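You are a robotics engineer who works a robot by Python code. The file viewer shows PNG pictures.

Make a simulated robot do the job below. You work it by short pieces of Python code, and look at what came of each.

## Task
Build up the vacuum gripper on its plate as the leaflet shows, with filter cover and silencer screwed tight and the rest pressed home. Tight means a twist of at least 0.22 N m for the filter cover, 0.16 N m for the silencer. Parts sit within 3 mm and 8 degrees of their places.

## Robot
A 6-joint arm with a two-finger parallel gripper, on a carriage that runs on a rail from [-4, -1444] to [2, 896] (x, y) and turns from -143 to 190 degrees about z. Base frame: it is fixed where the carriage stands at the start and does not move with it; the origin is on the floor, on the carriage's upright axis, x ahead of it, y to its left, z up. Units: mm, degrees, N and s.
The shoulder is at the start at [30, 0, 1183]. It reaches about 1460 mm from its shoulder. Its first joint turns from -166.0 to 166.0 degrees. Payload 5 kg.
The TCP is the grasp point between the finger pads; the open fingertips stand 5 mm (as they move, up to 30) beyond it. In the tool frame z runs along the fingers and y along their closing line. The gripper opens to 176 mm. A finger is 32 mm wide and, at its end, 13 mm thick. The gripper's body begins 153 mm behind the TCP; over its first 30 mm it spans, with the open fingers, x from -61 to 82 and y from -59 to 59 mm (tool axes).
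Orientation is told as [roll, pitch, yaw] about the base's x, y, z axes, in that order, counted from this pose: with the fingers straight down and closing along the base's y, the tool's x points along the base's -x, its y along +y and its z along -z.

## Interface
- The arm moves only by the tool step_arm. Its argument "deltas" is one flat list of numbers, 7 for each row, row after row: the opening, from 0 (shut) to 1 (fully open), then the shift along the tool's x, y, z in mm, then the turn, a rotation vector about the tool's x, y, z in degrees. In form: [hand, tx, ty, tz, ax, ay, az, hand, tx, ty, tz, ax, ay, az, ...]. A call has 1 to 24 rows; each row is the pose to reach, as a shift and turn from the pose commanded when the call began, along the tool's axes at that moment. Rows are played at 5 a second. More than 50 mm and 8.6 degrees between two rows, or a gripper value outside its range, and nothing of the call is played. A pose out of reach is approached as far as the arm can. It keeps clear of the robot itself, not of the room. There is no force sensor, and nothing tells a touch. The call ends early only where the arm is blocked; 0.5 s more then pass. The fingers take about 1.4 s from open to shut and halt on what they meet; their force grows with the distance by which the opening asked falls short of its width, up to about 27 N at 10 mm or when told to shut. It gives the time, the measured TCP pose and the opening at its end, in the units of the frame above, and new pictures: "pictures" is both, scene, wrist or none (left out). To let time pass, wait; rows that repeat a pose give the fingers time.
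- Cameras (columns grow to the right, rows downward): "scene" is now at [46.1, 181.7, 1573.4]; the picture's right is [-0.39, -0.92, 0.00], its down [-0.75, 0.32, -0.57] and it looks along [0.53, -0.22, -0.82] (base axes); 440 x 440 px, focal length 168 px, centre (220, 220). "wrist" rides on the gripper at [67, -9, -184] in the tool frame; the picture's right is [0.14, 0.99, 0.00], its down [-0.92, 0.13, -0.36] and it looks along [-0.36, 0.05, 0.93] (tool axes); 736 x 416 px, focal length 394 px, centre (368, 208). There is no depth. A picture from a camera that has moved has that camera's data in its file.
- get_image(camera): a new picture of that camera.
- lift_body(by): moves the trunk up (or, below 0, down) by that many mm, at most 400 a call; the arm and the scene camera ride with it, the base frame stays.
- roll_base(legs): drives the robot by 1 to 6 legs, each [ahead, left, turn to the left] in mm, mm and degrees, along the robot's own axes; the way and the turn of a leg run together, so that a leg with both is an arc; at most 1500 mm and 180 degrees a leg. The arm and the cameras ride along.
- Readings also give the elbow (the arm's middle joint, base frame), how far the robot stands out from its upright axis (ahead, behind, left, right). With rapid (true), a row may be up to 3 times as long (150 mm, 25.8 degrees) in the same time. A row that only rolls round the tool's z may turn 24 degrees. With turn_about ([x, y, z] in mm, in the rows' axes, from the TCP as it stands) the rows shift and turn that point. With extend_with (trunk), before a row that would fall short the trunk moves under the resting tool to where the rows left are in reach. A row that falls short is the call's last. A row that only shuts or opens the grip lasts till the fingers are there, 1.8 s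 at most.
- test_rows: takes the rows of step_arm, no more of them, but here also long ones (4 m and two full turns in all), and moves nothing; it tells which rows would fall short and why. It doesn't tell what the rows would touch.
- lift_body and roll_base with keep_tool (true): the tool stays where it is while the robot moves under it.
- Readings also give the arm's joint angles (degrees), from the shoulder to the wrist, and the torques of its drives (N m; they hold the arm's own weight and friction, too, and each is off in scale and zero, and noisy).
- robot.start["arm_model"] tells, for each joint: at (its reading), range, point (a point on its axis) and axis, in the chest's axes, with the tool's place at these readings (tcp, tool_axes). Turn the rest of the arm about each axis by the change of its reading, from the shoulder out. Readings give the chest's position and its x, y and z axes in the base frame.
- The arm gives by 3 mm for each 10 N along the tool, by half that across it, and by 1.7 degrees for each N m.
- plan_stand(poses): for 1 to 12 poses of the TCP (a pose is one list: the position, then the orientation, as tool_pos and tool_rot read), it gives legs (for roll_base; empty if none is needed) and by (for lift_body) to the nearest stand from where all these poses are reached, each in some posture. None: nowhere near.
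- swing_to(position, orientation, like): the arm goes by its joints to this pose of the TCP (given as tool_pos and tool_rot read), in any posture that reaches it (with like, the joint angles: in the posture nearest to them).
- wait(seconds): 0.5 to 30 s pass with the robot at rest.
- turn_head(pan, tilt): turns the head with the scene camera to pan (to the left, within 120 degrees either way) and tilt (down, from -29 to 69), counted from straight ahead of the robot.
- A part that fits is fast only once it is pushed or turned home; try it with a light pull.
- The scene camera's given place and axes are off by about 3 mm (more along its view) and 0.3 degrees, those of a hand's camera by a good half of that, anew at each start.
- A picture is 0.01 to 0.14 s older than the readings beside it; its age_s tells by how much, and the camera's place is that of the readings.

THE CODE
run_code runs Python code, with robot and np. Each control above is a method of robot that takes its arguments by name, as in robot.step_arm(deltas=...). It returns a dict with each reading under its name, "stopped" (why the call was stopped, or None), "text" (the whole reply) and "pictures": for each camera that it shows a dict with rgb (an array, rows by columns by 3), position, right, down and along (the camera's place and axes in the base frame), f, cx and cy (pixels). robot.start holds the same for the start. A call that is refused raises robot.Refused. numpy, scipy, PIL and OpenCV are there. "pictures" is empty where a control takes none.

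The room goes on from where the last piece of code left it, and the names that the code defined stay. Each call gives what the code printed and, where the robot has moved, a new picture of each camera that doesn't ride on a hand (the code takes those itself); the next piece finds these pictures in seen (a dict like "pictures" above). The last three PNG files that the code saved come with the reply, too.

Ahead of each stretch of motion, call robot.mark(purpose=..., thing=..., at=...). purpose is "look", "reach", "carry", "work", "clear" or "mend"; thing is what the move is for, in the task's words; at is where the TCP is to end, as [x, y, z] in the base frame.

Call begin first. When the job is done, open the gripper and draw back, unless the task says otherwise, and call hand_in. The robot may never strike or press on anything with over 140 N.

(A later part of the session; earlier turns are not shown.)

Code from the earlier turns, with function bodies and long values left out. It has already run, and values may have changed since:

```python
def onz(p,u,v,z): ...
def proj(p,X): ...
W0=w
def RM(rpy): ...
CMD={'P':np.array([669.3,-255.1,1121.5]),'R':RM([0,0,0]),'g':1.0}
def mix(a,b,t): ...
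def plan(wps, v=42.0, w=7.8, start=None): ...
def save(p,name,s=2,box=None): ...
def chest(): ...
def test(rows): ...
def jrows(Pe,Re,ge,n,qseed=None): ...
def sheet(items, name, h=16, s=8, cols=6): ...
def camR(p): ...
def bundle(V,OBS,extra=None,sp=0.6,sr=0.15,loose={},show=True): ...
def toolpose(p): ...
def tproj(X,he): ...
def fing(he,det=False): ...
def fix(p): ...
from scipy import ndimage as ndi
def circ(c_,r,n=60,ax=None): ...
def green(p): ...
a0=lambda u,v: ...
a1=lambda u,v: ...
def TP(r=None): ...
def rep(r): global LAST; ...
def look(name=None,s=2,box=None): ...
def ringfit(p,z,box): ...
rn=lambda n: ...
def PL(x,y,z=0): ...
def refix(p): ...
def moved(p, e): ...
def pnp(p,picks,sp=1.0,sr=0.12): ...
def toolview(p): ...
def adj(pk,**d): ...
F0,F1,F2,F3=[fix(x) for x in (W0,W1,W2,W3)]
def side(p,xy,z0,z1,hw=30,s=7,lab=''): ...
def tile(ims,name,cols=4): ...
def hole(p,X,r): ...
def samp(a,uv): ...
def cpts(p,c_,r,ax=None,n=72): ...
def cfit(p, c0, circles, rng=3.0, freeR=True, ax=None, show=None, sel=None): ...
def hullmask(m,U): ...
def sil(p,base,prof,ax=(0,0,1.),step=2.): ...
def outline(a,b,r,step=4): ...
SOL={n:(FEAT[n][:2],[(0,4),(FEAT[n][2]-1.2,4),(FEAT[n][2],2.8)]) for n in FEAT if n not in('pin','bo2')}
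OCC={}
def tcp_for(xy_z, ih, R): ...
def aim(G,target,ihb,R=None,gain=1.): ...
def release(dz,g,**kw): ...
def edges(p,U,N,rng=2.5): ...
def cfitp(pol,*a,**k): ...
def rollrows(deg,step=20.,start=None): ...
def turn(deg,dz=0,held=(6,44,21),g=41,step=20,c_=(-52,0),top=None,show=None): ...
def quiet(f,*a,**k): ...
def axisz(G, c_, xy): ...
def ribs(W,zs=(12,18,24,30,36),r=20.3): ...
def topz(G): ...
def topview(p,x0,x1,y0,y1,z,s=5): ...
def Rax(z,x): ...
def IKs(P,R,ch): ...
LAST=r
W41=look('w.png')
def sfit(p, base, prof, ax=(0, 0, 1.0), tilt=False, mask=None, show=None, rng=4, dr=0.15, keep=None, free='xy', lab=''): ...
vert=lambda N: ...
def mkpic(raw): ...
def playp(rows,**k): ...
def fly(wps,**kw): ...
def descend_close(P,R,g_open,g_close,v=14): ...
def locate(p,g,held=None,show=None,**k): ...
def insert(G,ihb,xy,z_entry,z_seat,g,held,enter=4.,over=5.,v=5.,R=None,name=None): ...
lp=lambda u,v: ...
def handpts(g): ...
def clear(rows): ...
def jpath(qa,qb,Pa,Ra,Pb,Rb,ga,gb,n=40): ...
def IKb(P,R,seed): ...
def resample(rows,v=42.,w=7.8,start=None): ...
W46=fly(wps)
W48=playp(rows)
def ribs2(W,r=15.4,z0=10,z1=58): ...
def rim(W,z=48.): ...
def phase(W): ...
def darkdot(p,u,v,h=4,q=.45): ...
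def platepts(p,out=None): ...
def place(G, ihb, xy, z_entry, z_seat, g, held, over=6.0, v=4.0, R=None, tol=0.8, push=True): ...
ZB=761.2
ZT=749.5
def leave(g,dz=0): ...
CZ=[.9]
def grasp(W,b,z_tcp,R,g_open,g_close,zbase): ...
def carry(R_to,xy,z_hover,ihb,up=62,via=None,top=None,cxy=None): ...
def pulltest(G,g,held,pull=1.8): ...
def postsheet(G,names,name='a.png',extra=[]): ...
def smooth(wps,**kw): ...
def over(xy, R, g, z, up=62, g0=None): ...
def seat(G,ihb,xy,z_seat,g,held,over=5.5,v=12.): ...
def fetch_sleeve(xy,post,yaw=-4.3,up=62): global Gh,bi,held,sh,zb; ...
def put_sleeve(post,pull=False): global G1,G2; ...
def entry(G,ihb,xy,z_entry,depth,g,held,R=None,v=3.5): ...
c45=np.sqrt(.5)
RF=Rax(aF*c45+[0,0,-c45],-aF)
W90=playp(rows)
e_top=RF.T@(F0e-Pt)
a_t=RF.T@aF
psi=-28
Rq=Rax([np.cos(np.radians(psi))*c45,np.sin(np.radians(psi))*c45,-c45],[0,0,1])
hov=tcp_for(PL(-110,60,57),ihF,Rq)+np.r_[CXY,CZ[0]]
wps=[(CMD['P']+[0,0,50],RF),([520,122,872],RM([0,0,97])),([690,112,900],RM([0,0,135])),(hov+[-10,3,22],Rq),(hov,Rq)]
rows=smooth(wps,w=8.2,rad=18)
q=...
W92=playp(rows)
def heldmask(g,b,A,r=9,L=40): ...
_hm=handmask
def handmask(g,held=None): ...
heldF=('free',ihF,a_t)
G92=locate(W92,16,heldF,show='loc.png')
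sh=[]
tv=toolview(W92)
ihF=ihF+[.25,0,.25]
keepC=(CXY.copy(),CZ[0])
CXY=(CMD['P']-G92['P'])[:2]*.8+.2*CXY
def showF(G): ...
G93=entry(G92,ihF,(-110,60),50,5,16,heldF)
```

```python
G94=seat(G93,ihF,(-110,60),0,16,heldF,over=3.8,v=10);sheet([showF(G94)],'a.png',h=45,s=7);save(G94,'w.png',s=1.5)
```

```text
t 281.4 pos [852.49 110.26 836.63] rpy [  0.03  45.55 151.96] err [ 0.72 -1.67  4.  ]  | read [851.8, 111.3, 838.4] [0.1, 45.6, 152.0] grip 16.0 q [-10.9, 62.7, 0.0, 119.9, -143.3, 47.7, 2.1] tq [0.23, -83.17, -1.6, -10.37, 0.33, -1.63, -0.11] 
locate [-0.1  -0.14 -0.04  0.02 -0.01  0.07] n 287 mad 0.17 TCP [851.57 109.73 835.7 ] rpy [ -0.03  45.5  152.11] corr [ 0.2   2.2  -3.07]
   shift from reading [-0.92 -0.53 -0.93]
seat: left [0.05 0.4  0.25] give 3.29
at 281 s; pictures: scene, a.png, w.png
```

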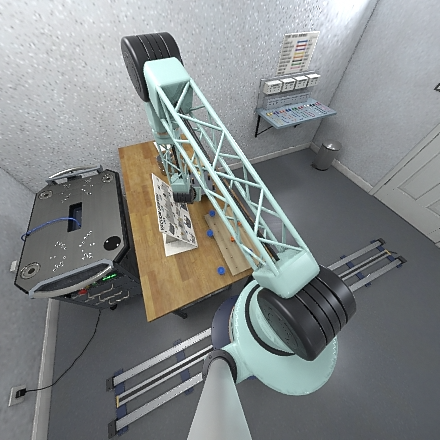

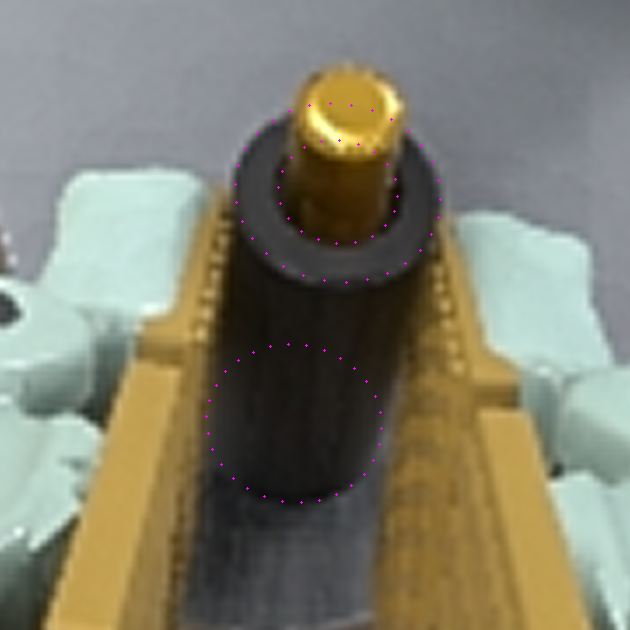

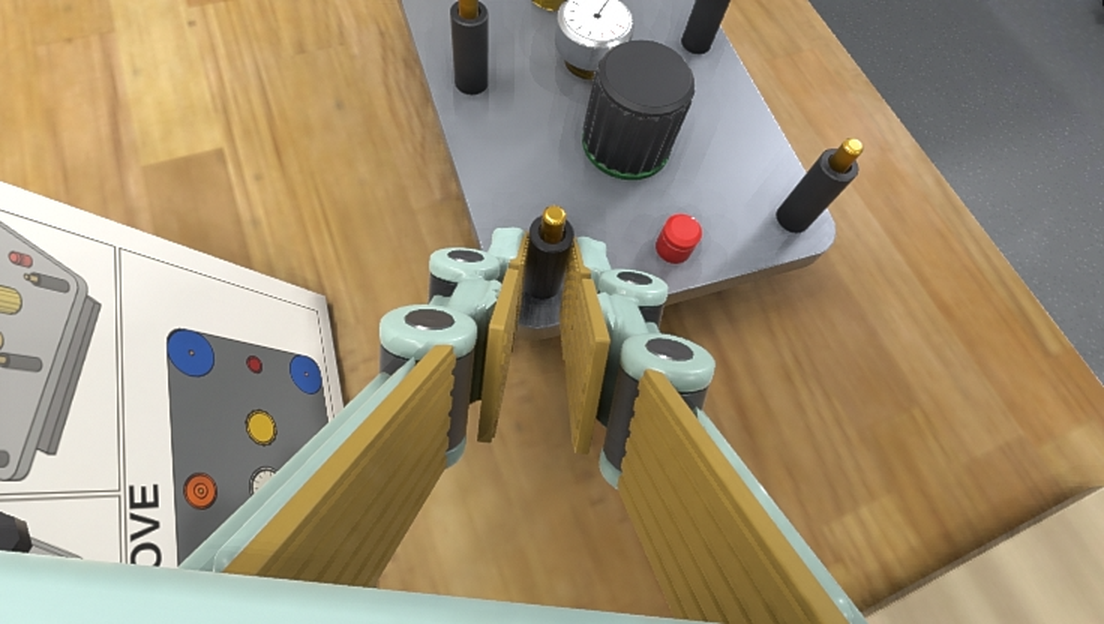

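```python
SOL['NL']=((-110,60),[(0,7.4),(.5,7.75),(39,7.75),(39.5,7.3)]);OCC['pNL']=((-110,60),[(39,4),(50,4)])
CXY,CZ[0]=keepC
ORG=[(0,8.5),(.5,9),(11,9),(18,11.5),(30.8,13),(31.5,13)];BLU=[(0,8.5),(.5,9),(11,9),(18,17.5),(30.8,20),(31.5,20)]
def rings(p,b,prof,n=40): return np.vstack([proj(p,circ(np.array(b)+[0,0,z],r,n)) for z,r in prof])
it=[]
def add(p,uv,zh,zb_,prof,lab):
    c_=onz(p,*darkdot(p,*uv,h=2),zh);print(lab,c_);b=np.r_[c_[:2],zb_];it.append((p,*proj(p,b+[0,0,18]),lab,rings(p,b,[prof[0],prof[3],prof[5]])))
W48n=mkpic(W48['raw'])
add(W90,(423/2,237/2),ZT+24.8,ZT,BLU,'b2');add(W90,(1188/2,424/2),ZT+24.8,ZT,BLU,'b4');add(W46,(167/2,643/2),ZB+24.8,ZB,ORG,'or2');add(F2,(781/2,385/2),ZB+24.8,ZB,ORG,'or1');add(W41,(1228/2,231/2),ZB+24.8,ZB,ORG,'or2');add(F2,(1234/2,165/2),ZB+24.8,ZB,BLU,'b3')
sheet(it,'a.png',h=46,s=6,cols=3)
```

```text
b2 [552.17 137.83 774.3 ]
b4 [312.17 170.15 774.3 ]
or2 [456.67  27.9  786.  ]
or1 [539.38 -56.2  786.  ]
or2 [454.77  27.27 786.  ]
b3 [341.44 -18.27 786.  ]
at 281 s; pictures: a.png
```

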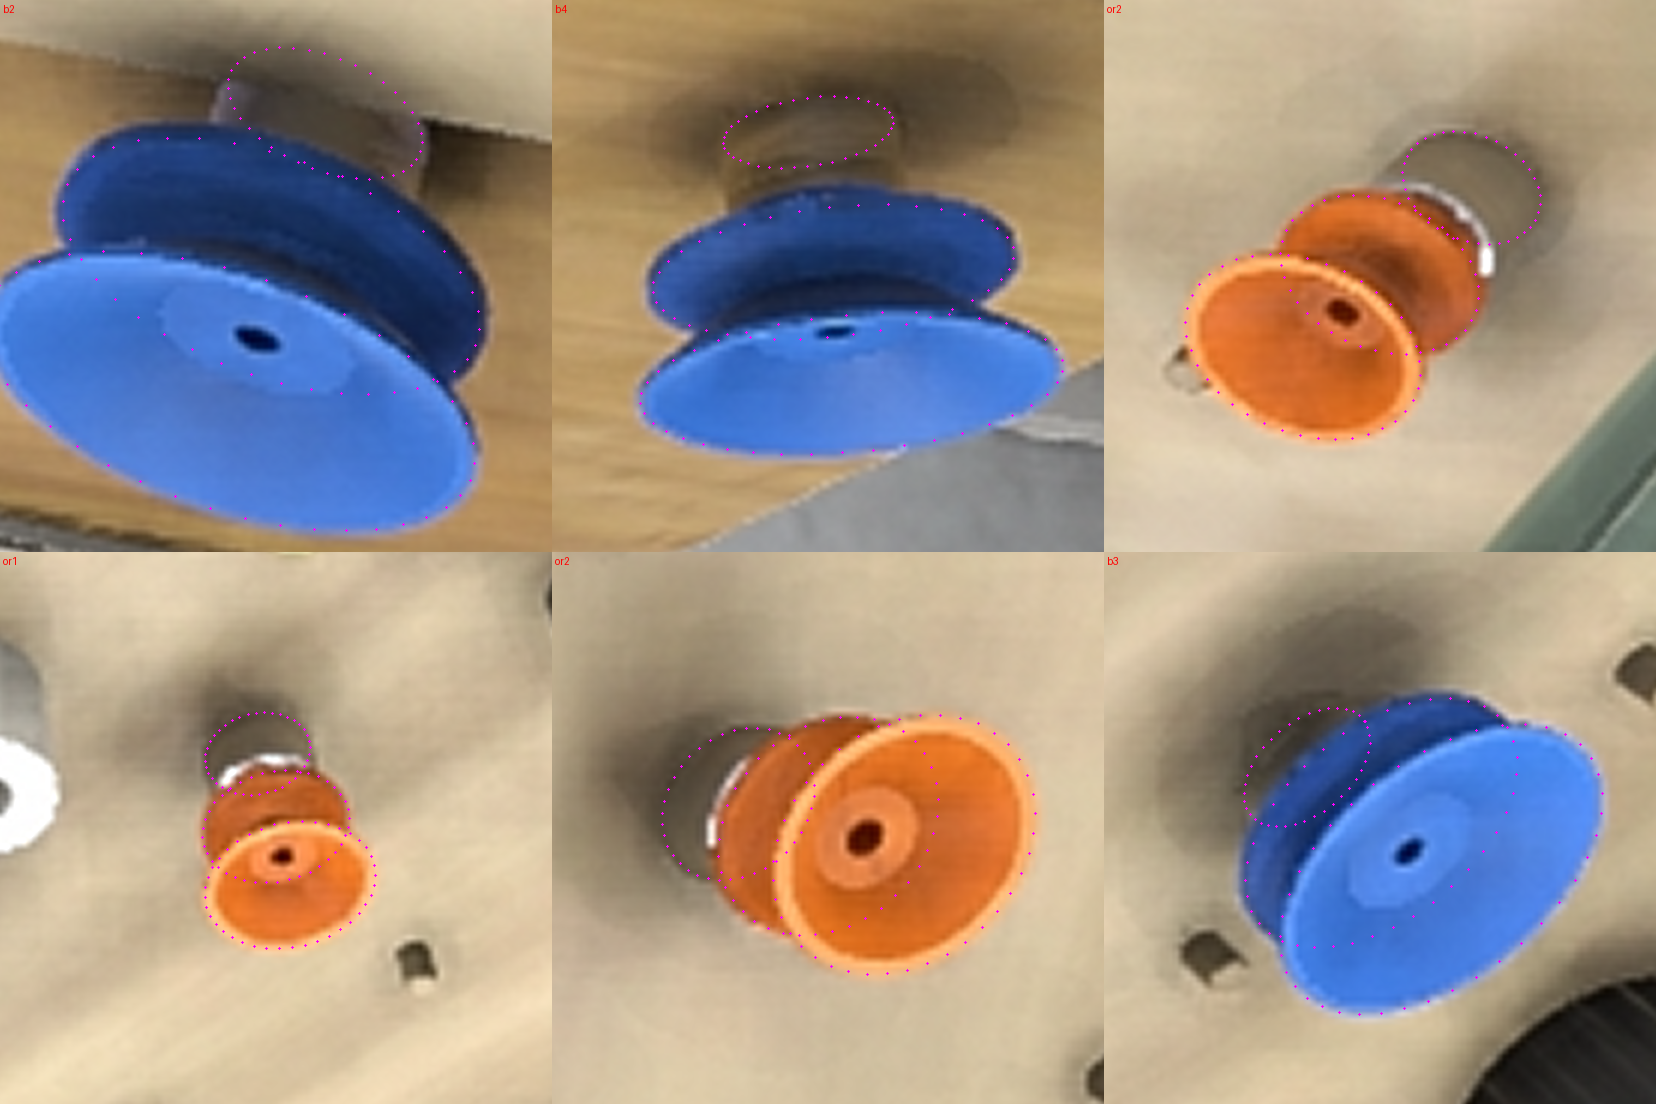

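```python
BLU=[(0,8.5),(.5,9),(11,9),(16.5,17.3),(18.5,17.6),(30.6,20),(31.5,20)];ORG=[(0,8.5),(.5,9),(11,9),(17,11.3),(18.5,11.5),(30.6,13),(31.5,13)]
robot.mark(purpose='clear',thing='sleeve',at=(CMD['P']+[-20,10,60]).tolist())
leave(27,3)
Ro=RM([0,0,86]);tgt=np.r_[np.array([539.3,-56.2])+CXY,838+CZ[0]]
wps=[(CMD['P']+[-12,6,52],Rq,30),([775,45,897],RM([0,0,140]),38),(tgt+[15,5,35],Ro,38),(tgt,Ro,38)]
rows=smooth(wps,w=8.2,rad=20);q=LAST['joint angles']
for x in rows: q=IKb(x[0],x[1],q);print(x[0],clear([x]),q.round())
assert test(rows)
robot.mark(purpose='reach',thing='orange cup',at=[539.3,-56.2,803])
W95=playp(rows)
def cupfit(p,c0,prof,show=None,up=1,zh=24.8):
    # c0: guess of the cup's lower end; up=-1 in the tool's frame
    A=np.array([0,0,up*1.]);c0=np.array(c0,float)
    u,v=proj(p,c0+A*zh);a=p['rgb'].astype(float).sum(2);u0,v0=int(u),int(v);w_=ndi.gaussian_filter(a,1)[v0-9:v0+10,u0-9:u0+10];j,i=np.unravel_index(w_.argmin(),w_.shape)
    u,v=darkdot(p,u0-9+i+.5,v0-9+j+.5,h=5,q=.4);h=onz(p,u,v,c0[2]+up*zh)
    if show is not None: show.append((p,u,v,'',rings(p,np.r_[h[:2],c0[2]],[(z*up,r) for z,r in (prof[0],prof[4],prof[6])])))
    print('hole',h);return np.r_[h[:2],c0[2]]
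sh=[];b=cupfit(W95,[539.3,-56.2,ZB],ORG,sh);sheet(sh,'a.png',h=40,s=7)
```

```text
[845.93 114.85 860.9 ] (np.float64(60.8), np.float64(829.1)) [ -11.   60.    0.  121. -143.   46.    1.]
[832.47 109.23 887.42] (np.float64(88.4), np.float64(854.8)) [ -10.   56.    0.  122. -141.   38.   -1.]
[821.13  96.95 890.33] (np.float64(112.8), np.float64(857.1)) [  -7.   53.    0.  121. -137.   27.   -6.]
[810.09  84.52 891.93] (np.float64(128.5), np.float64(858.8)) [  -5.   52.    0.  118. -127.   17.  -16.]
[799.05  72.09 893.52] (np.float64(140.6), np.float64(861.2)) [ -2.  51.   0. 116. -93.   9. -51.]
[787.99  59.65 895.12] (np.float64(151.8), np.float64(864.4)) [   1.   51.    0.  112.  -26.   11. -119.]
[772.01  45.59 896.01] (np.float64(165.0), np.float64(867.3)) [   4.   51.    0.  109.   -3.   18. -141.]
[741.49  30.51 893.49] (np.float64(180.2), np.float64(865.5)) [   6.   51.    0.  112.    0.   18. -138.]
[709.28  16.58 890.13] (np.float64(195.0), np.float64(862.1)) [   7.   50.    0.  116.    0.   14. -132.]
[677.07   2.66 886.76] (np.float64(210.4), np.float64(858.8)) [   9.   49.    0.  120.    0.   11. -126.]
[644.86 -11.27 883.39] (np.float64(226.3), np.float64(855.4)) [  11.   49.    0.  123.    0.    8. -119.]
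[612.65 -25.19 880.02] (np.float64(242.6), np.float64(852.0)) [  12.   49.    0.  127.    0.    4. -113.]
[580.44 -39.12 876.65] (np.float64(259.4), np.float64(848.6)) [  15.   49.    0.  130.    0.    1. -108.]
[549.15 -51.99 858.77] (np.float64(267.5), np.float64(830.8)) [  17.   50.    0.  133.   -0.   -4. -104.]
[542.23 -54.32 842.99] (np.float64(262.4), np.float64(815.0)) [  17.   52.    0.  134.    0.   -6. -104.]
[540.5  -54.9  839.04] (np.float64(261.1), np.float64(811.0)) [  17.   52.    0.  134.    0.   -6. -104.]
would fall short: row 6 (row 6: the arm can't take that pose from this posture; short by 14.0 mm and 6.0 degrees; another posture of the arm reaches the last pose; with extend_with the robot looks for a place from which the rows are in reach)
Traceback (most recent call last):
  File "code123", line 9, in <module>
    assert test(rows)
           ~~~~^^^^^^
AssertionError
at 282 s; pictures: scene
```

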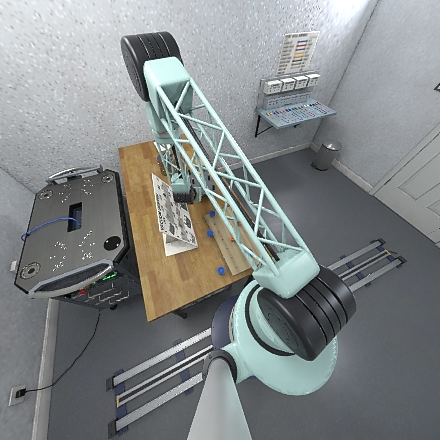

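```python
Pa=CMD['P']+[-12,6,52];qa=IKb(Pa,Rq,LAST['joint angles']);Pb=np.array([700,-20,895.]);Rb=RM([0,0,100]);qb=IKb(Pb,Rb,[10,50,0,116,0,14,-110]);print(qa,qb)
rows=resample([(Pa,Rq,30/176)]+jpath(qa,qb,Pa,Rq,Pb,Rb,30,38)+plan([(tgt+[15,5,35],Ro,38),(tgt,Ro,38)],start=(Pb,Rb,38/176)),v=42,w=7)
rows.insert(-1,mix(rows[-2],rows[-1],.8));q=LAST['joint angles']
for x in rows: q=IKb(x[0],x[1],q);print(x[0],clear([x]),q.round())
assert test(rows) and clear(rows)[0]>35
robot.mark(purpose='reach',thing='orange cup',at=[539.3,-56.2,803])
W95=playp(rows)
def cupfit(p,c0,prof,show=None,up=1,zh=24.8):
    # c0: guess of the cup's lower end; up=-1 in the tool's frame
    A=np.array([0,0,up*1.]);c0=np.array(c0,float)
    u,v=proj(p,c0+A*zh);a=p['rgb'].astype(float).sum(2);u0,v0=int(u),int(v);w_=ndi.gaussian_filter(a,1)[v0-9:v0+10,u0-9:u0+10];j,i=np.unravel_index(w_.argmin(),w_.shape)
    u,v=darkdot(p,u0-9+i+.5,v0-9+j+.5,h=5,q=.4);h=onz(p,u,v,c0[2]+up*zh)
    if show is not None: show.append((p,u,v,'',rings(p,np.r_[h[:2],c0[2]],[(z*up,r) for z,r in (prof[0],prof[4],prof[6])])))
    print('hole',h);return np.r_[h[:2],c0[2]]
sh=[];b=cupfit(W95,[539.3,-56.2,ZB],ORG,sh);sheet(sh,'a.png',h=40,s=7)
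```

```text
[ -11.73   57.53    0.    123.09 -141.55   45.48    0.54] [  10.37   49.32    0.    116.29    0.01   14.39 -111.26]
[846.29 114.67 859.36] (np.float64(60.1), np.float64(827.5)) [ -11.   60.    0.  121. -143.   46.    1.]
[835.81 106.99 887.86] (np.float64(78.1), np.float64(855.5)) [ -11.   57.    0.  123. -139.   45.   -1.]
[819.32  69.68 888.46] (np.float64(99.7), np.float64(854.2)) [ -10.   57.    0.  123. -132.   43.   -7.]
[797.9   34.96 888.58] (np.float64(120.1), np.float64(852.6)) [  -9.   56.    0.  122. -123.   41.  -14.]
[771.5    3.95 888.04] (np.float64(142.6), np.float64(850.5)) [  -7.   56.    0.  122. -114.   39.  -21.]
[742.14 -20.56 886.73] (np.float64(162.1), np.float64(847.9)) [  -6.   55.    0.  121. -104.   37.  -29.]
[712.51 -37.06 884.75] (np.float64(178.9), np.float64(845.0)) [ -4.  55.   0. 121. -94.  35. -37.]
[685.02 -45.37 882.28] (np.float64(193.0), np.float64(842.0)) [ -3.  54.   0. 120. -83.  33. -46.]
[662.18 -46.15 879.72] (np.float64(204.9), np.float64(839.5)) [ -1.  53.   0. 120. -72.  30. -54.]
[646.35 -40.89 877.59] (np.float64(215.6), np.float64(838.1)) [  1.  53.   0. 119. -61.  28. -63.]
[639.5  -31.9  876.56] (np.float64(225.6), np.float64(838.3)) [  3.  52.   0. 119. -49.  25. -73.]
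[642.49 -22.24 877.33] (np.float64(234.5), np.float64(841.0)) [  5.  51.   0. 118. -37.  22. -82.]
[655.08 -15.18 880.54] (np.float64(228.3), np.float64(846.7)) [  7.  51.   0. 117. -24.  20. -92.]
[675.97 -13.96 886.69] (np.float64(228.7), np.float64(855.8)) [   9.   50.    0.  117.  -12.   17. -102.]
[696.43 -20.74 894.48] (np.float64(237.9), np.float64(866.5)) [  10.   49.    0.  117.    0.   14. -111.]
[656.84 -28.93 888.74] (np.float64(247.6), np.float64(860.7)) [  12.   49.    0.  121.    0.   10. -109.]
[617.25 -37.12 883.  ] (np.float64(257.3), np.float64(855.0)) [  13.   48.    0.  126.    0.    5. -106.]
[577.65 -45.32 877.25] (np.float64(267.2), np.float64(849.3)) [  15.   49.    0.  131.    0.    1. -104.]
[548.47 -52.24 857.65] (np.float64(267.3), np.float64(829.6)) [  17.   50.    0.  133.   -0.   -4. -104.]
[542.09 -54.37 842.76] (np.float64(262.4), np.float64(814.8)) [  17.   52.    0.  134.    0.   -6. -104.]
[540.5  -54.9  839.04] (np.float64(261.1), np.float64(811.0)) [  17.   52.    0.  134.    0.   -6. -104.]
t 286.8 pos [538.83 -56.59 837.58] rpy [-0.03 -0.07 85.85] err [-1.67 -1.69 -1.46]  | read [539.2, -56.2, 839.3] [0.0, -0.1, 85.8] grip 37.8 q [17.7, 52.3, 0.0, 133.8, -0.8, -6.1, -103.7] tq [1.42, -85.08, -1.3, -11.85, -0.56, -0.41, 0.14] 
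hole [539.07 -56.25 786.  ]
at 287 s; pictures: scene, a.png
```

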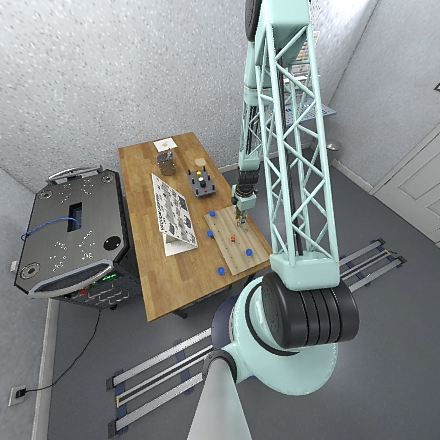

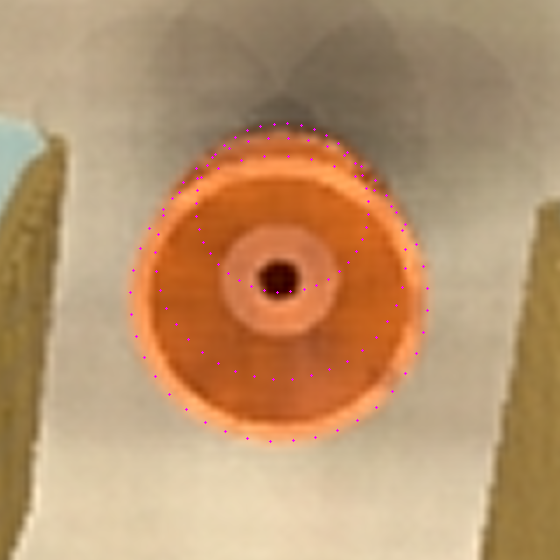

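```python
import inspect
print(CMD, b, ORG, BLU)
print(OCC.keys(), SOL.keys() if hasattr(SOL,'keys') else SOL)
save(W95,'w.png')
```

```text
{'P': array([540.5 , -54.9 , 839.04]), 'R': array([[-0.07, -1.  ,  0.  ],
       [-1.  ,  0.07,  0.  ],
       [ 0.  ,  0.  , -1.  ]]), 'g': np.float64(0.2159090909090909)} [539.07 -56.25 761.2 ] [(0, 8.5), (0.5, 9), (11, 9), (17, 11.3), (18.5, 11.5), (30.6, 13), (31.5, 13)] [(0, 8.5), (0.5, 9), (11, 9), (16.5, 17.3), (18.5, 17.6), (30.6, 20), (31.5, 20)]
dict_keys(['cover', 'sil', 'gauge', 'pFR', 'pFL', 'pML', 'pMR', 'pNR', 'pNL']) dict_keys(['NR', 'NL', 'MR', 'ML', 'FR', 'FL', 'r0', 'r2'])
at 287 s; pictures: w.png
```

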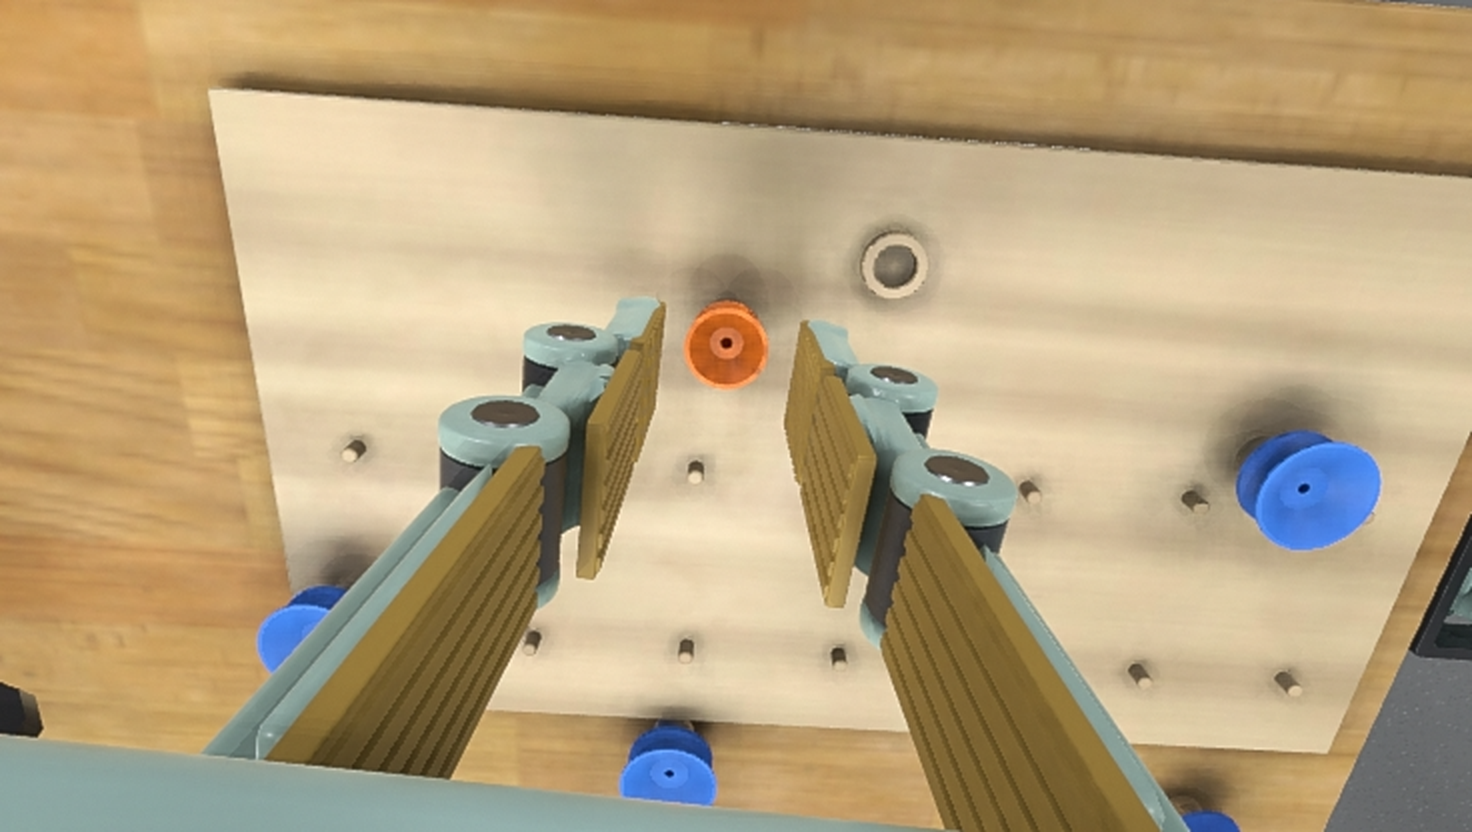

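```python
print(SOL['MR'],OCC['pMR'])
robot.mark(purpose='reach',thing='orange suction cup',at=[539,-56,803])
W96,zb=grasp(W95,b,803,Ro,38,10,ZB)
print(zb,LAST.get('opening'),W96['P'])
sh=[];T=toolview(W96);ihb=cupfit(T,[0,0,zb],ORG,sh,up=-1);print(ihb)
sheet(sh,'s.png',50,8);save(W96,'w.png')
```

```text
((0, -60), [(0, 7.4), (0.5, 7.75), (39, 7.75), (39.5, 7.3)]) ((0, -60), [(39, 4), (50, 4)])
t 288.7 pos [539.78 -56.06 803.43] rpy [ 0.06 -0.1  85.9 ] err [-0.97 -1.5  -0.61]  | read [539.4, -55.6, 804.8] [0.1, 0.0, 85.8] grip 25.2 q [17.6, 56.0, 0.0, 132.6, -0.1, -8.5, -104.2] tq [0.7, -85.4, -1.33, -10.69, -0.22, -0.57, -0.01] 
41.97163253009376 None [539.78 -56.06 803.43]
hole [ 0.29  0.09 17.17]
[ 0.29  0.09 41.97]
at 289 s; pictures: scene, s.png, w.png
```

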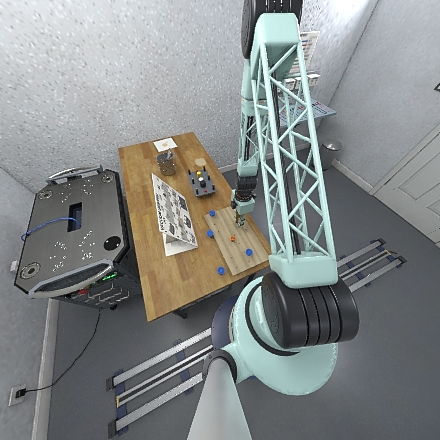

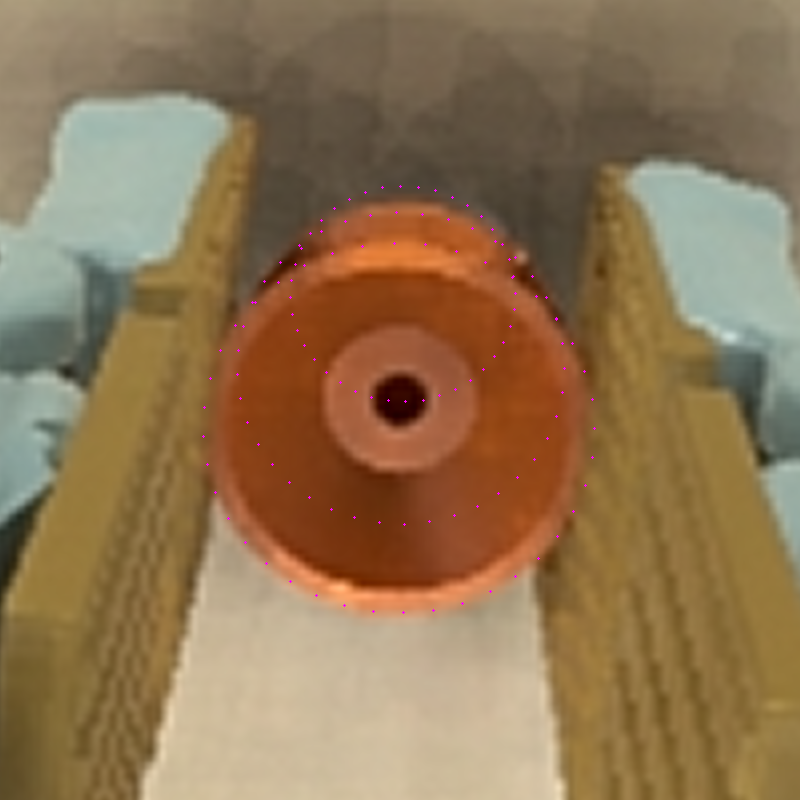

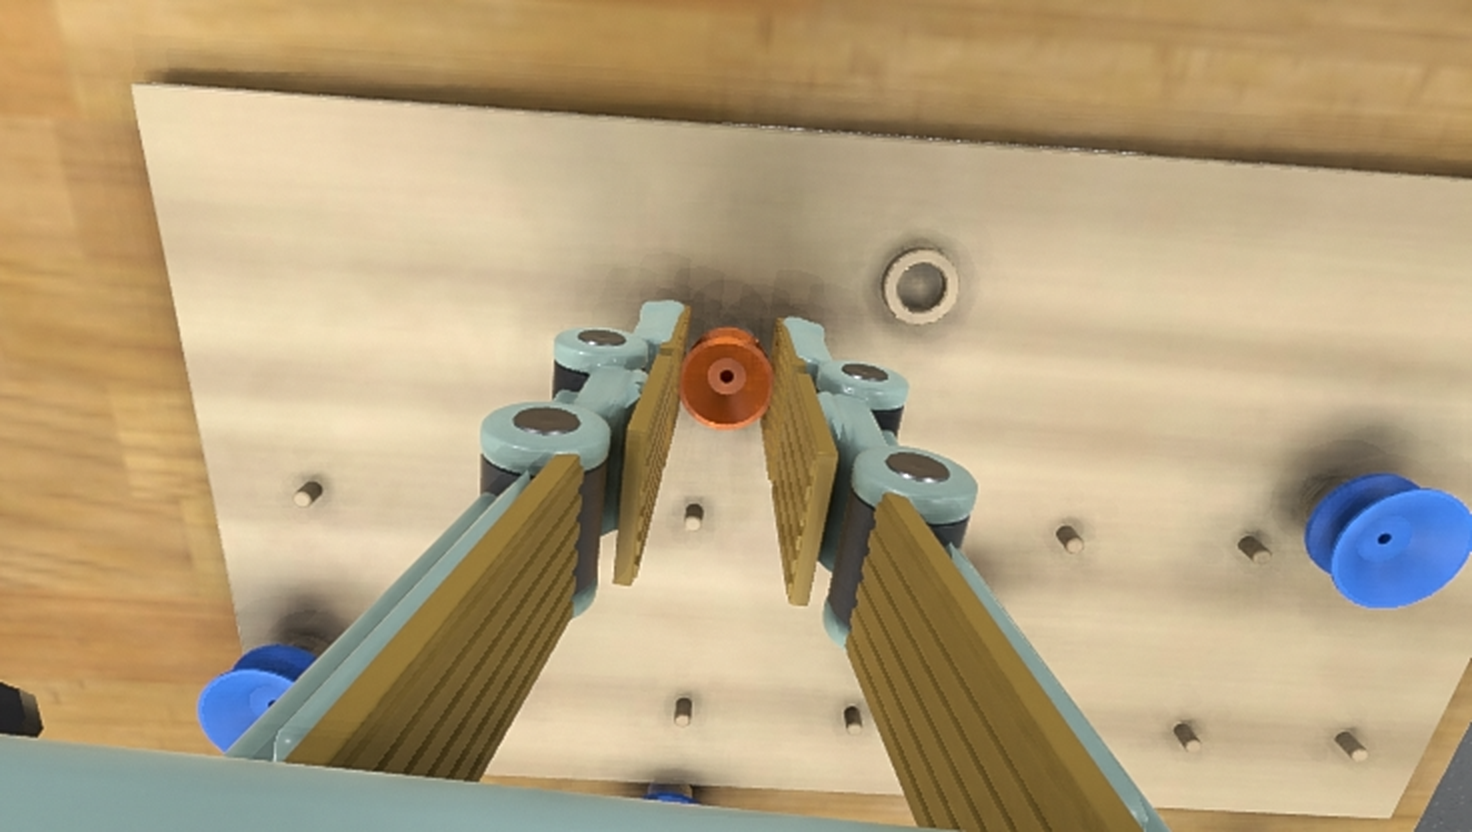

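```python
print({k:v for k,v in OCC.items() if k[0]!='p'})
xy=(0,-60);held=(10,42,13)
robot.mark(purpose='carry',thing='orange suction cup',at=list(map(float,tcp_for(PL(*xy,40),ihb,Ro))))
W97=carry(Ro,xy,58,ihb,up=70,top=925)
sh=[];T=toolview(W97);ihb2=cupfit(T,[0,0,zb],ORG,sh,up=-1)
G=locate(W97,25,held,show='loc.png');sheet(sh,'s.png',50,8)
print(PL(*xy,50)-(G['P']+G['R']@ihb2))
```

```text
{'cover': ((-52, 0), [(0, 21), (42, 21)]), 'sil': ((51.8, 0), [(0, 16), (43, 16)]), 'gauge': ((0, 0), [(0, 18), (28, 18)])}
t 291.9 pos [974.59 -29.75 900.94] rpy [-0.04 -0.21 85.95] err [-1.57 -2.08  0.42]  | read [973.9, -29.5, 901.8] [0.0, 0.0, 85.8] grip 25.2 q [7.8, 62.5, 0.0, 73.7, 0.0, 43.8, -94.6] tq [1.05, -116.35, -1.48, -27.57, -0.17, -0.41, -0.05] 
hole [ 0.3   0.09 17.17]
locate [ 0.01 -0.01  0.03  0.    0.02 -0.02] n 283 mad 0.20 TCP [974.28 -29.13 900.71] rpy [ 0.06 -0.21 85.79] corr [ 1.88  1.47 -0.2 ]
   shift from reading [-0.31  0.62 -0.22]
[ 0.72  0.02 -9.24]
at 292 s; pictures: scene, loc.png, s.png
```

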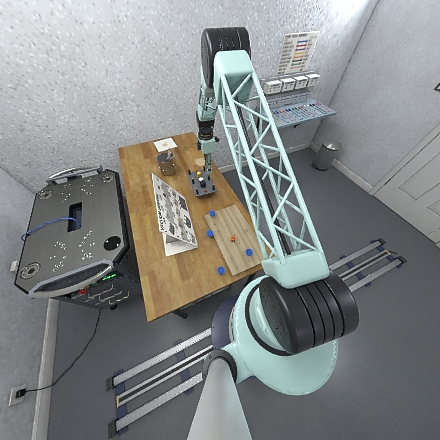

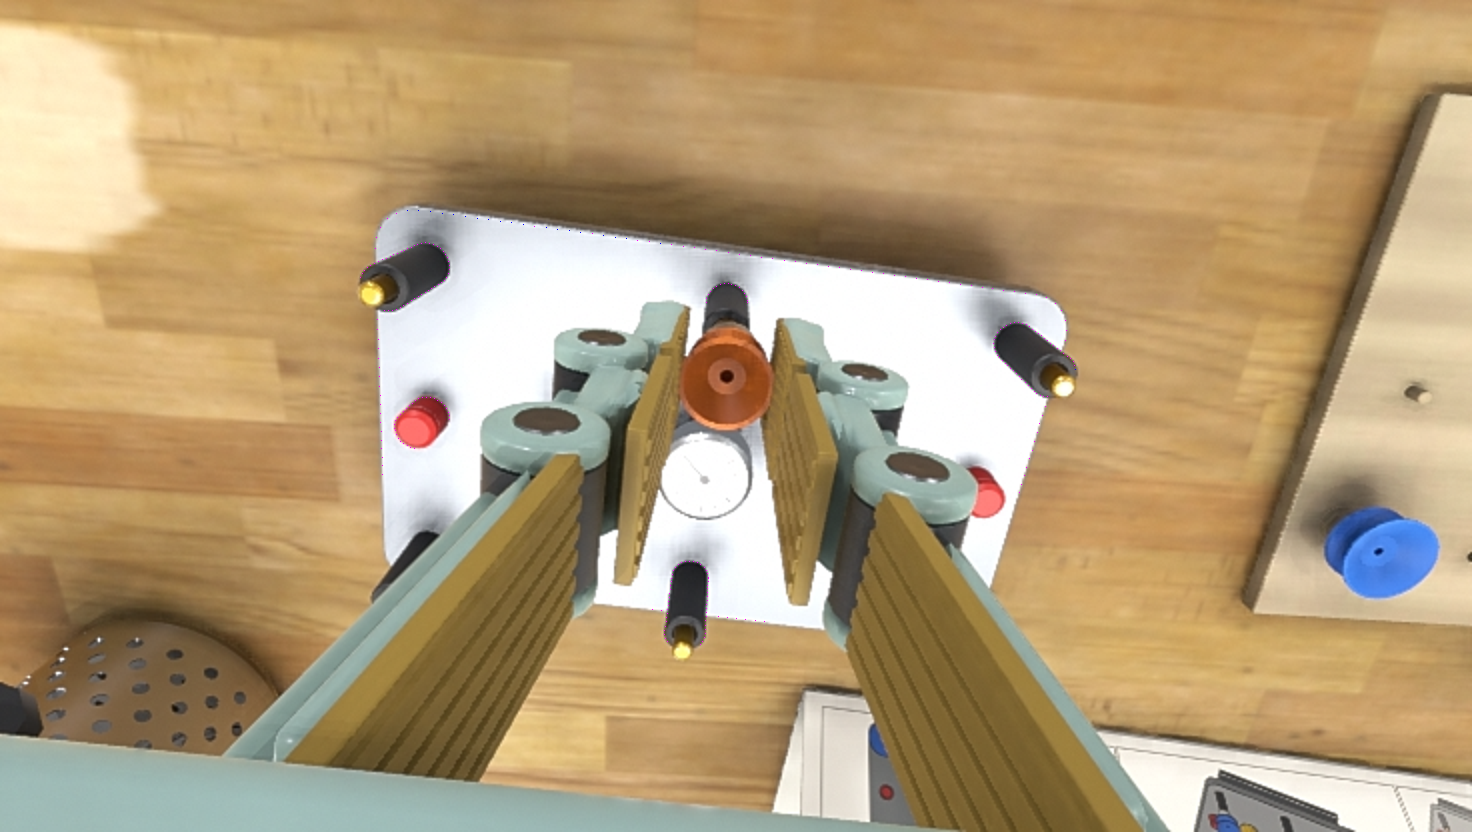

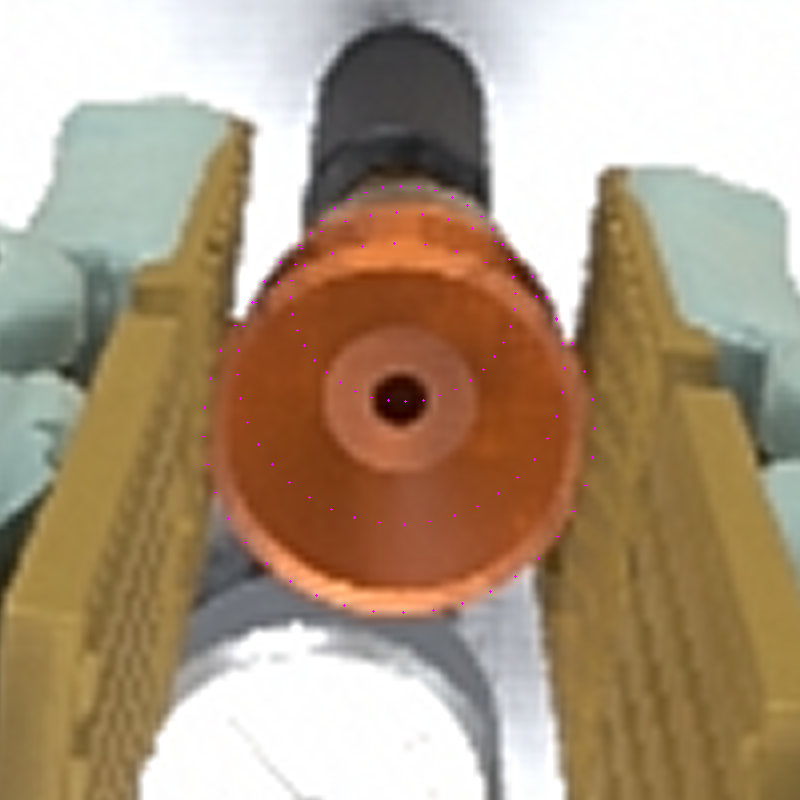

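```python
ihb=ihb2
G1=entry(G,ihb,xy,50,4,25,held)
sh=[];print(cupfit(toolview(G1),[0,0,zb],ORG,sh,up=-1));sheet(sh,'s.png',50,8)
```

```text
off [ 0.72  0.02 -9.24]
t 293.1 pos [975.35 -30.44 886.84] rpy [ 0.08 -0.11 85.96] err [-1.26 -2.72 -0.43]  | read [975.4, -28.6, 887.3] [0.1, -0.1, 85.8] grip 25.2 q [7.8, 63.5, 0.0, 73.2, 0.1, 43.4, -94.6] tq [0.58, -117.67, -1.37, -27.56, -0.34, -0.35, -0.03] 
locate [-0.02 -0.04  0.04  0.01  0.01 -0.03] n 280 mad 0.19 TCP [975.3  -29.18 887.65] rpy [ 0.17 -0.15 85.79] corr [ 1.31  1.47 -0.38]
   shift from reading [-0.05  1.25  0.81]
entry give 0.55 left [-0.21  0.11 -0.18]
hole [ 0.29  0.08 17.17]
[ 0.29  0.08 41.97]
at 293 s; pictures: scene, s.png
```

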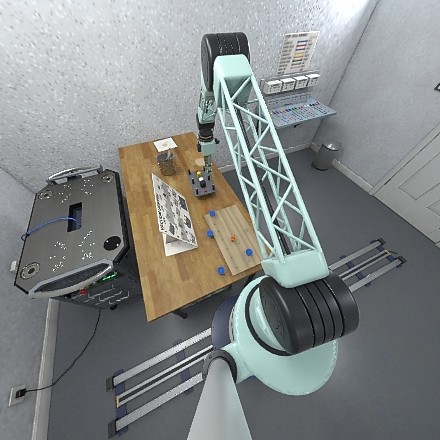

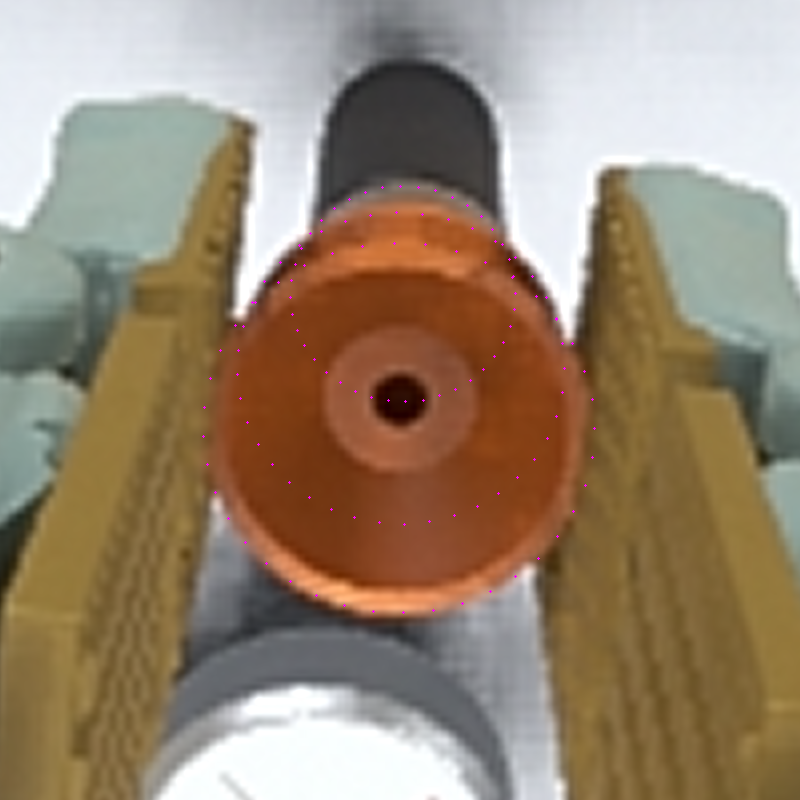

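```python
robot.mark(purpose='work',thing='orange suction cup',at=list(map(float,tcp_for(PL(*xy,40),ihb,Ro))))
G2=seat(G1,ihb,xy,40,25,held,over=6.5)
sh=[];print(cupfit(toolview(G2),[0,0,zb],ORG,sh,up=-1));sheet(sh,'s.png',50,8)
```

```text
t 294.0 pos [975.08 -29.28 880.52] rpy [ 0.09 -0.   85.9 ] err [-1.53 -1.57  5.65]  | read [975.9, -28.0, 882.2] [0.1, 0.0, 85.8] grip 25.2 q [7.7, 64.0, 0.0, 73.0, 0.0, 43.2, -94.5] tq [0.84, -97.81, -1.49, -23.51, -0.19, -1.59, -0.06] 
locate [-0.04 -0.06  0.04  0.03  0.01 -0.03] n 280 mad 0.19 TCP [974.92 -28.8  881.72] rpy [ 0.17 -0.07 85.72] corr [ 1.69  1.09 -6.85]
   shift from reading [-0.16  0.48  1.2 ]
seat: left [ 0.17 -0.21 -0.24] give 6.74
hole [ 0.22 -0.01 17.17]
[ 0.22 -0.01 41.97]
at 294 s; pictures: scene, s.png
```

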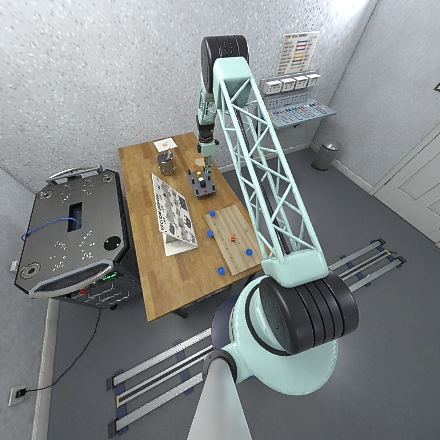

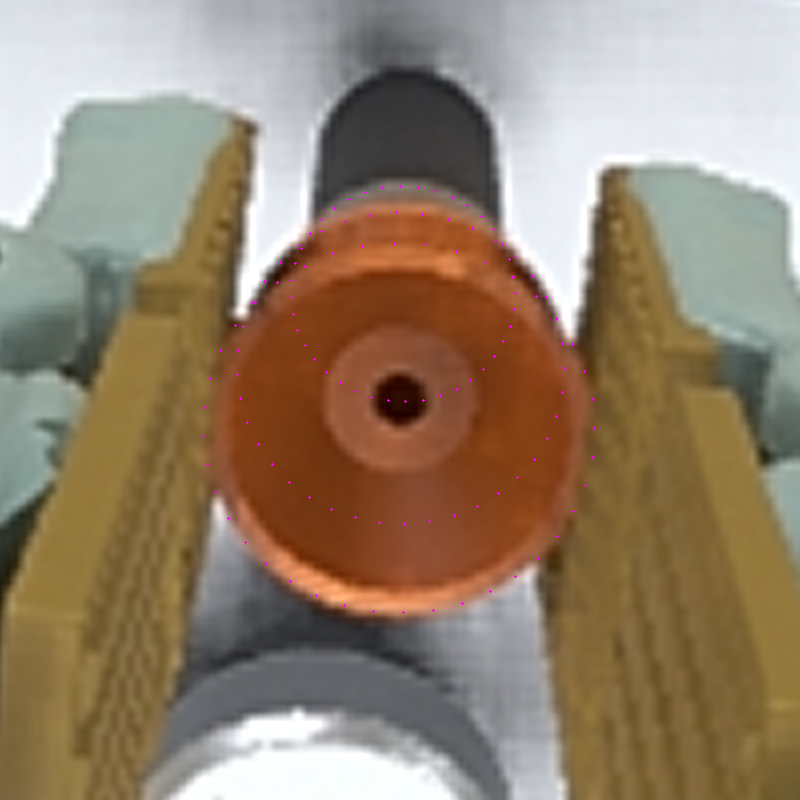

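```python
G3=pulltest(G2,25,held)
sh=[]; print(cupfit(toolview(G3),[0,0,zb],ORG,sh,up=-1))
```

```text
t 294.7 pos [974.93 -29.31 880.5 ] rpy [-0.   -0.   85.93] err [-1.68 -1.59 -2.91]  | read [975.8, -28.0, 882.2] [0.0, 0.0, 85.8] grip 25.2 q [7.7, 63.8, 0.0, 73.3, 0.0, 42.9, -94.5] tq [1.01, -123.67, -1.47, -29.0, -0.21, -0.14, -0.07] 
locate [-0.02 -0.06  0.04  0.03  0.01 -0.03] n 277 mad 0.20 TCP [974.85 -28.76 881.71] rpy [ 0.09 -0.06 85.77] corr [1.76 1.05 1.71]
   shift from reading [-0.08  0.54  1.21]
PULL: rose -0.01 of 1.8
hole [ 0.21 -0.03 17.17]
[ 0.21 -0.03 41.97]
at 295 s; pictures: scene
```

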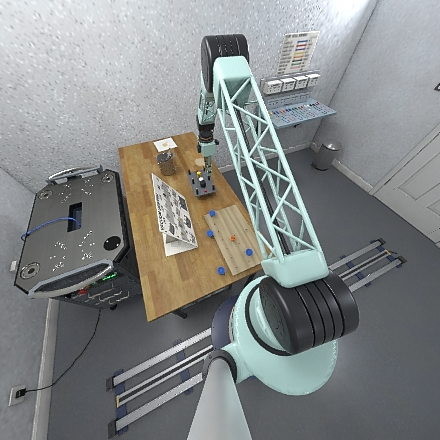

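```python
OCC['cMR']=((0,-60),[(40,9),(51,9),(57,11.5),(71.5,13)])
robot.mark(purpose='clear',thing='orange suction cup',at=list(map(float,G3['P'])))
leave(38,-1.8)
robot.mark(purpose='reach',thing='orange suction cup',at=[456,27,803])
W98=over((455.7,27.3),Ro,38,836,up=48)
sh=[];b=cupfit(W98,[455.7,27.3,ZB],ORG,sh);sheet(sh,'s.png',50,8);save(W98,'w.png')
```

```text
t 299.0 pos [455.69  25.73 833.83] rpy [ 0.05 -0.1  85.92] err [-1.21 -2.87 -2.07]  | read [454.6, 26.6, 836.5] [0.1, -0.1, 85.9] grip 37.5 q [10.7, 54.2, 0.0, 145.8, -0.2, -20.0, -97.3] tq [0.43, -79.86, -1.07, -6.18, -0.17, -0.52, -0.08] 
hole [456.08  25.61 786.  ]
at 299 s; pictures: scene, s.png, w.png
```

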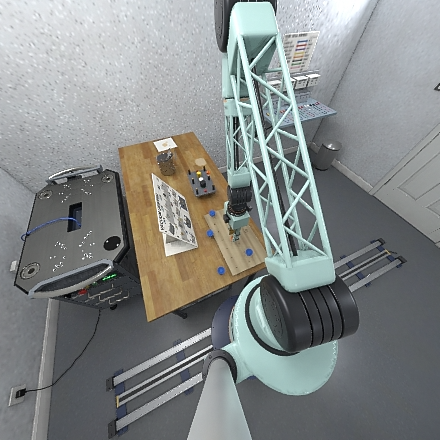

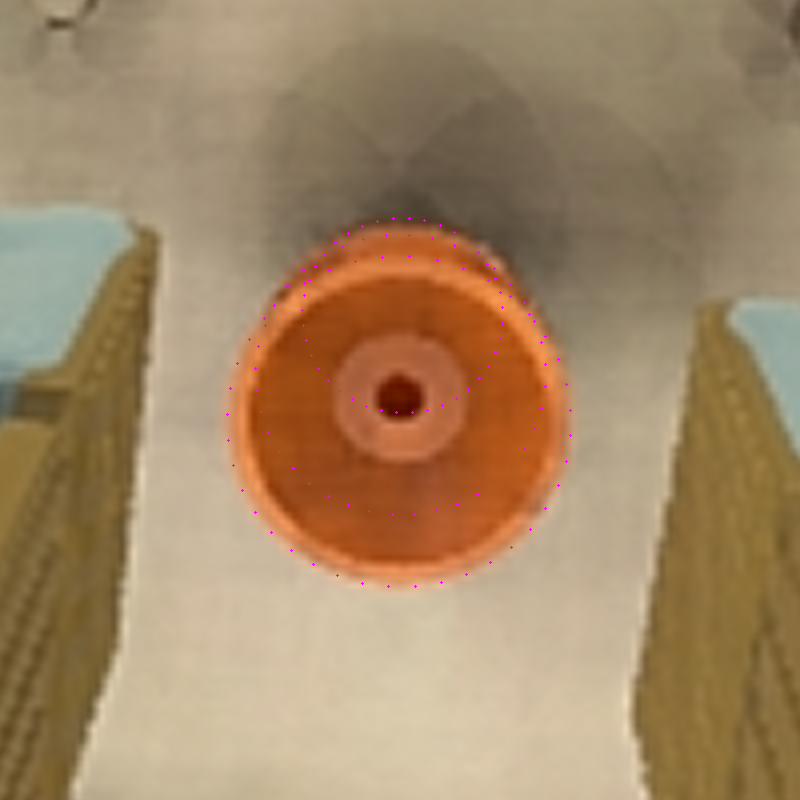

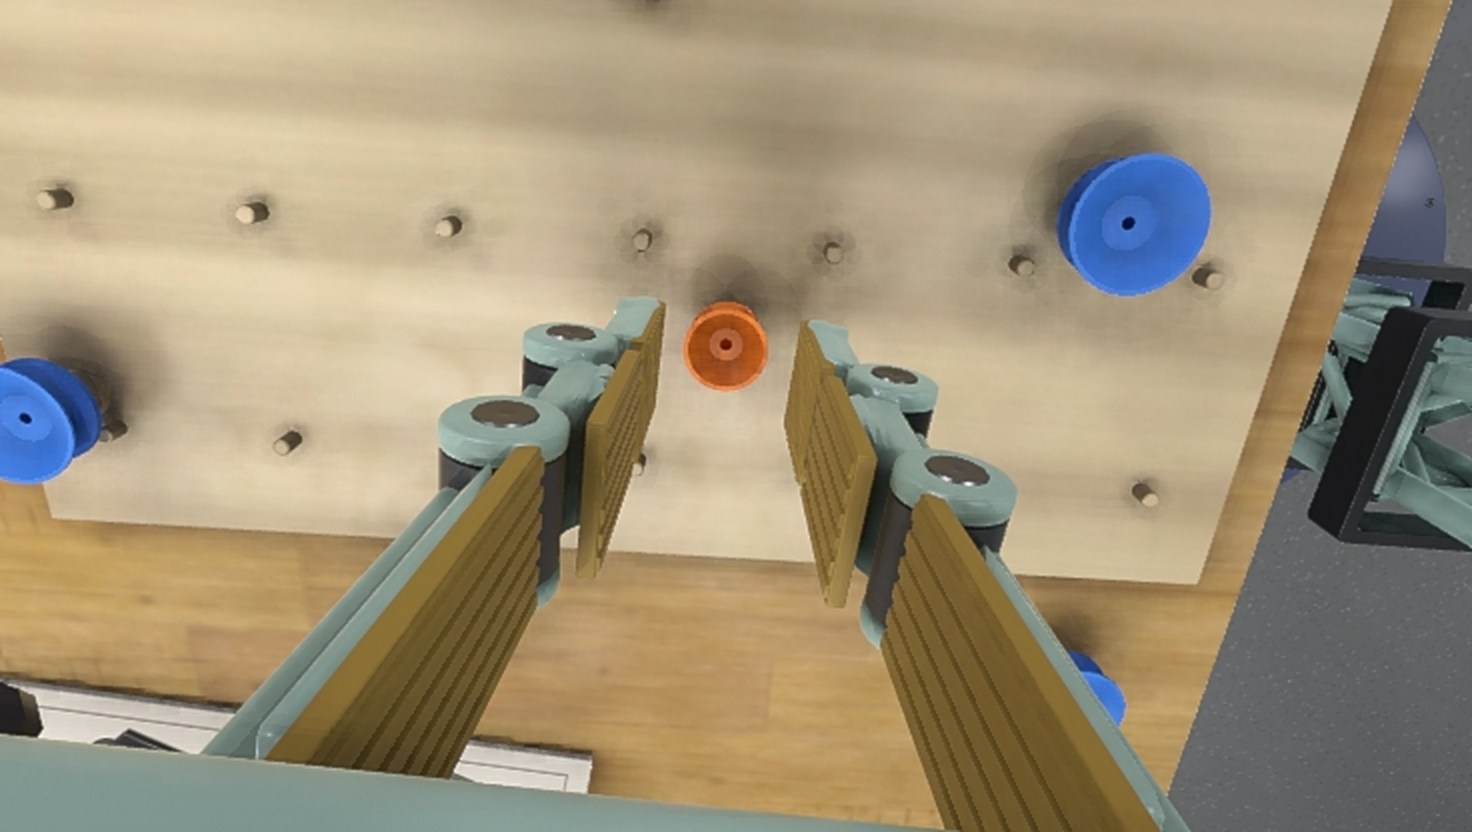

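```python
CZ[0]=.9
W99,zb=grasp(W98,b,803,Ro,38,10,ZB)
print(zb,W99['P'])
sh=[];ihb=cupfit(toolview(W99),[0,0,zb],ORG,sh,up=-1);print(ihb)
sheet(sh,'s.png',50,8)
```

```text
t 300.8 pos [456.3   27.38 804.39] rpy [ 0.14 -0.14 86.04] err [-1.   -1.11  0.49]  | read [455.0, 26.7, 806.5] [0.1, 0.0, 86.0] grip 25.4 q [10.6, 58.0, 0.0, 144.6, 0.0, -22.5, -97.4] tq [0.93, -81.16, -1.22, -5.49, -0.22, -0.39, -0.02] 
42.35609089111131 [456.3   27.38 804.39]
hole [-0.24 -0.11 17.56]
[-0.24 -0.11 42.36]
at 301 s; pictures: scene, s.png
```

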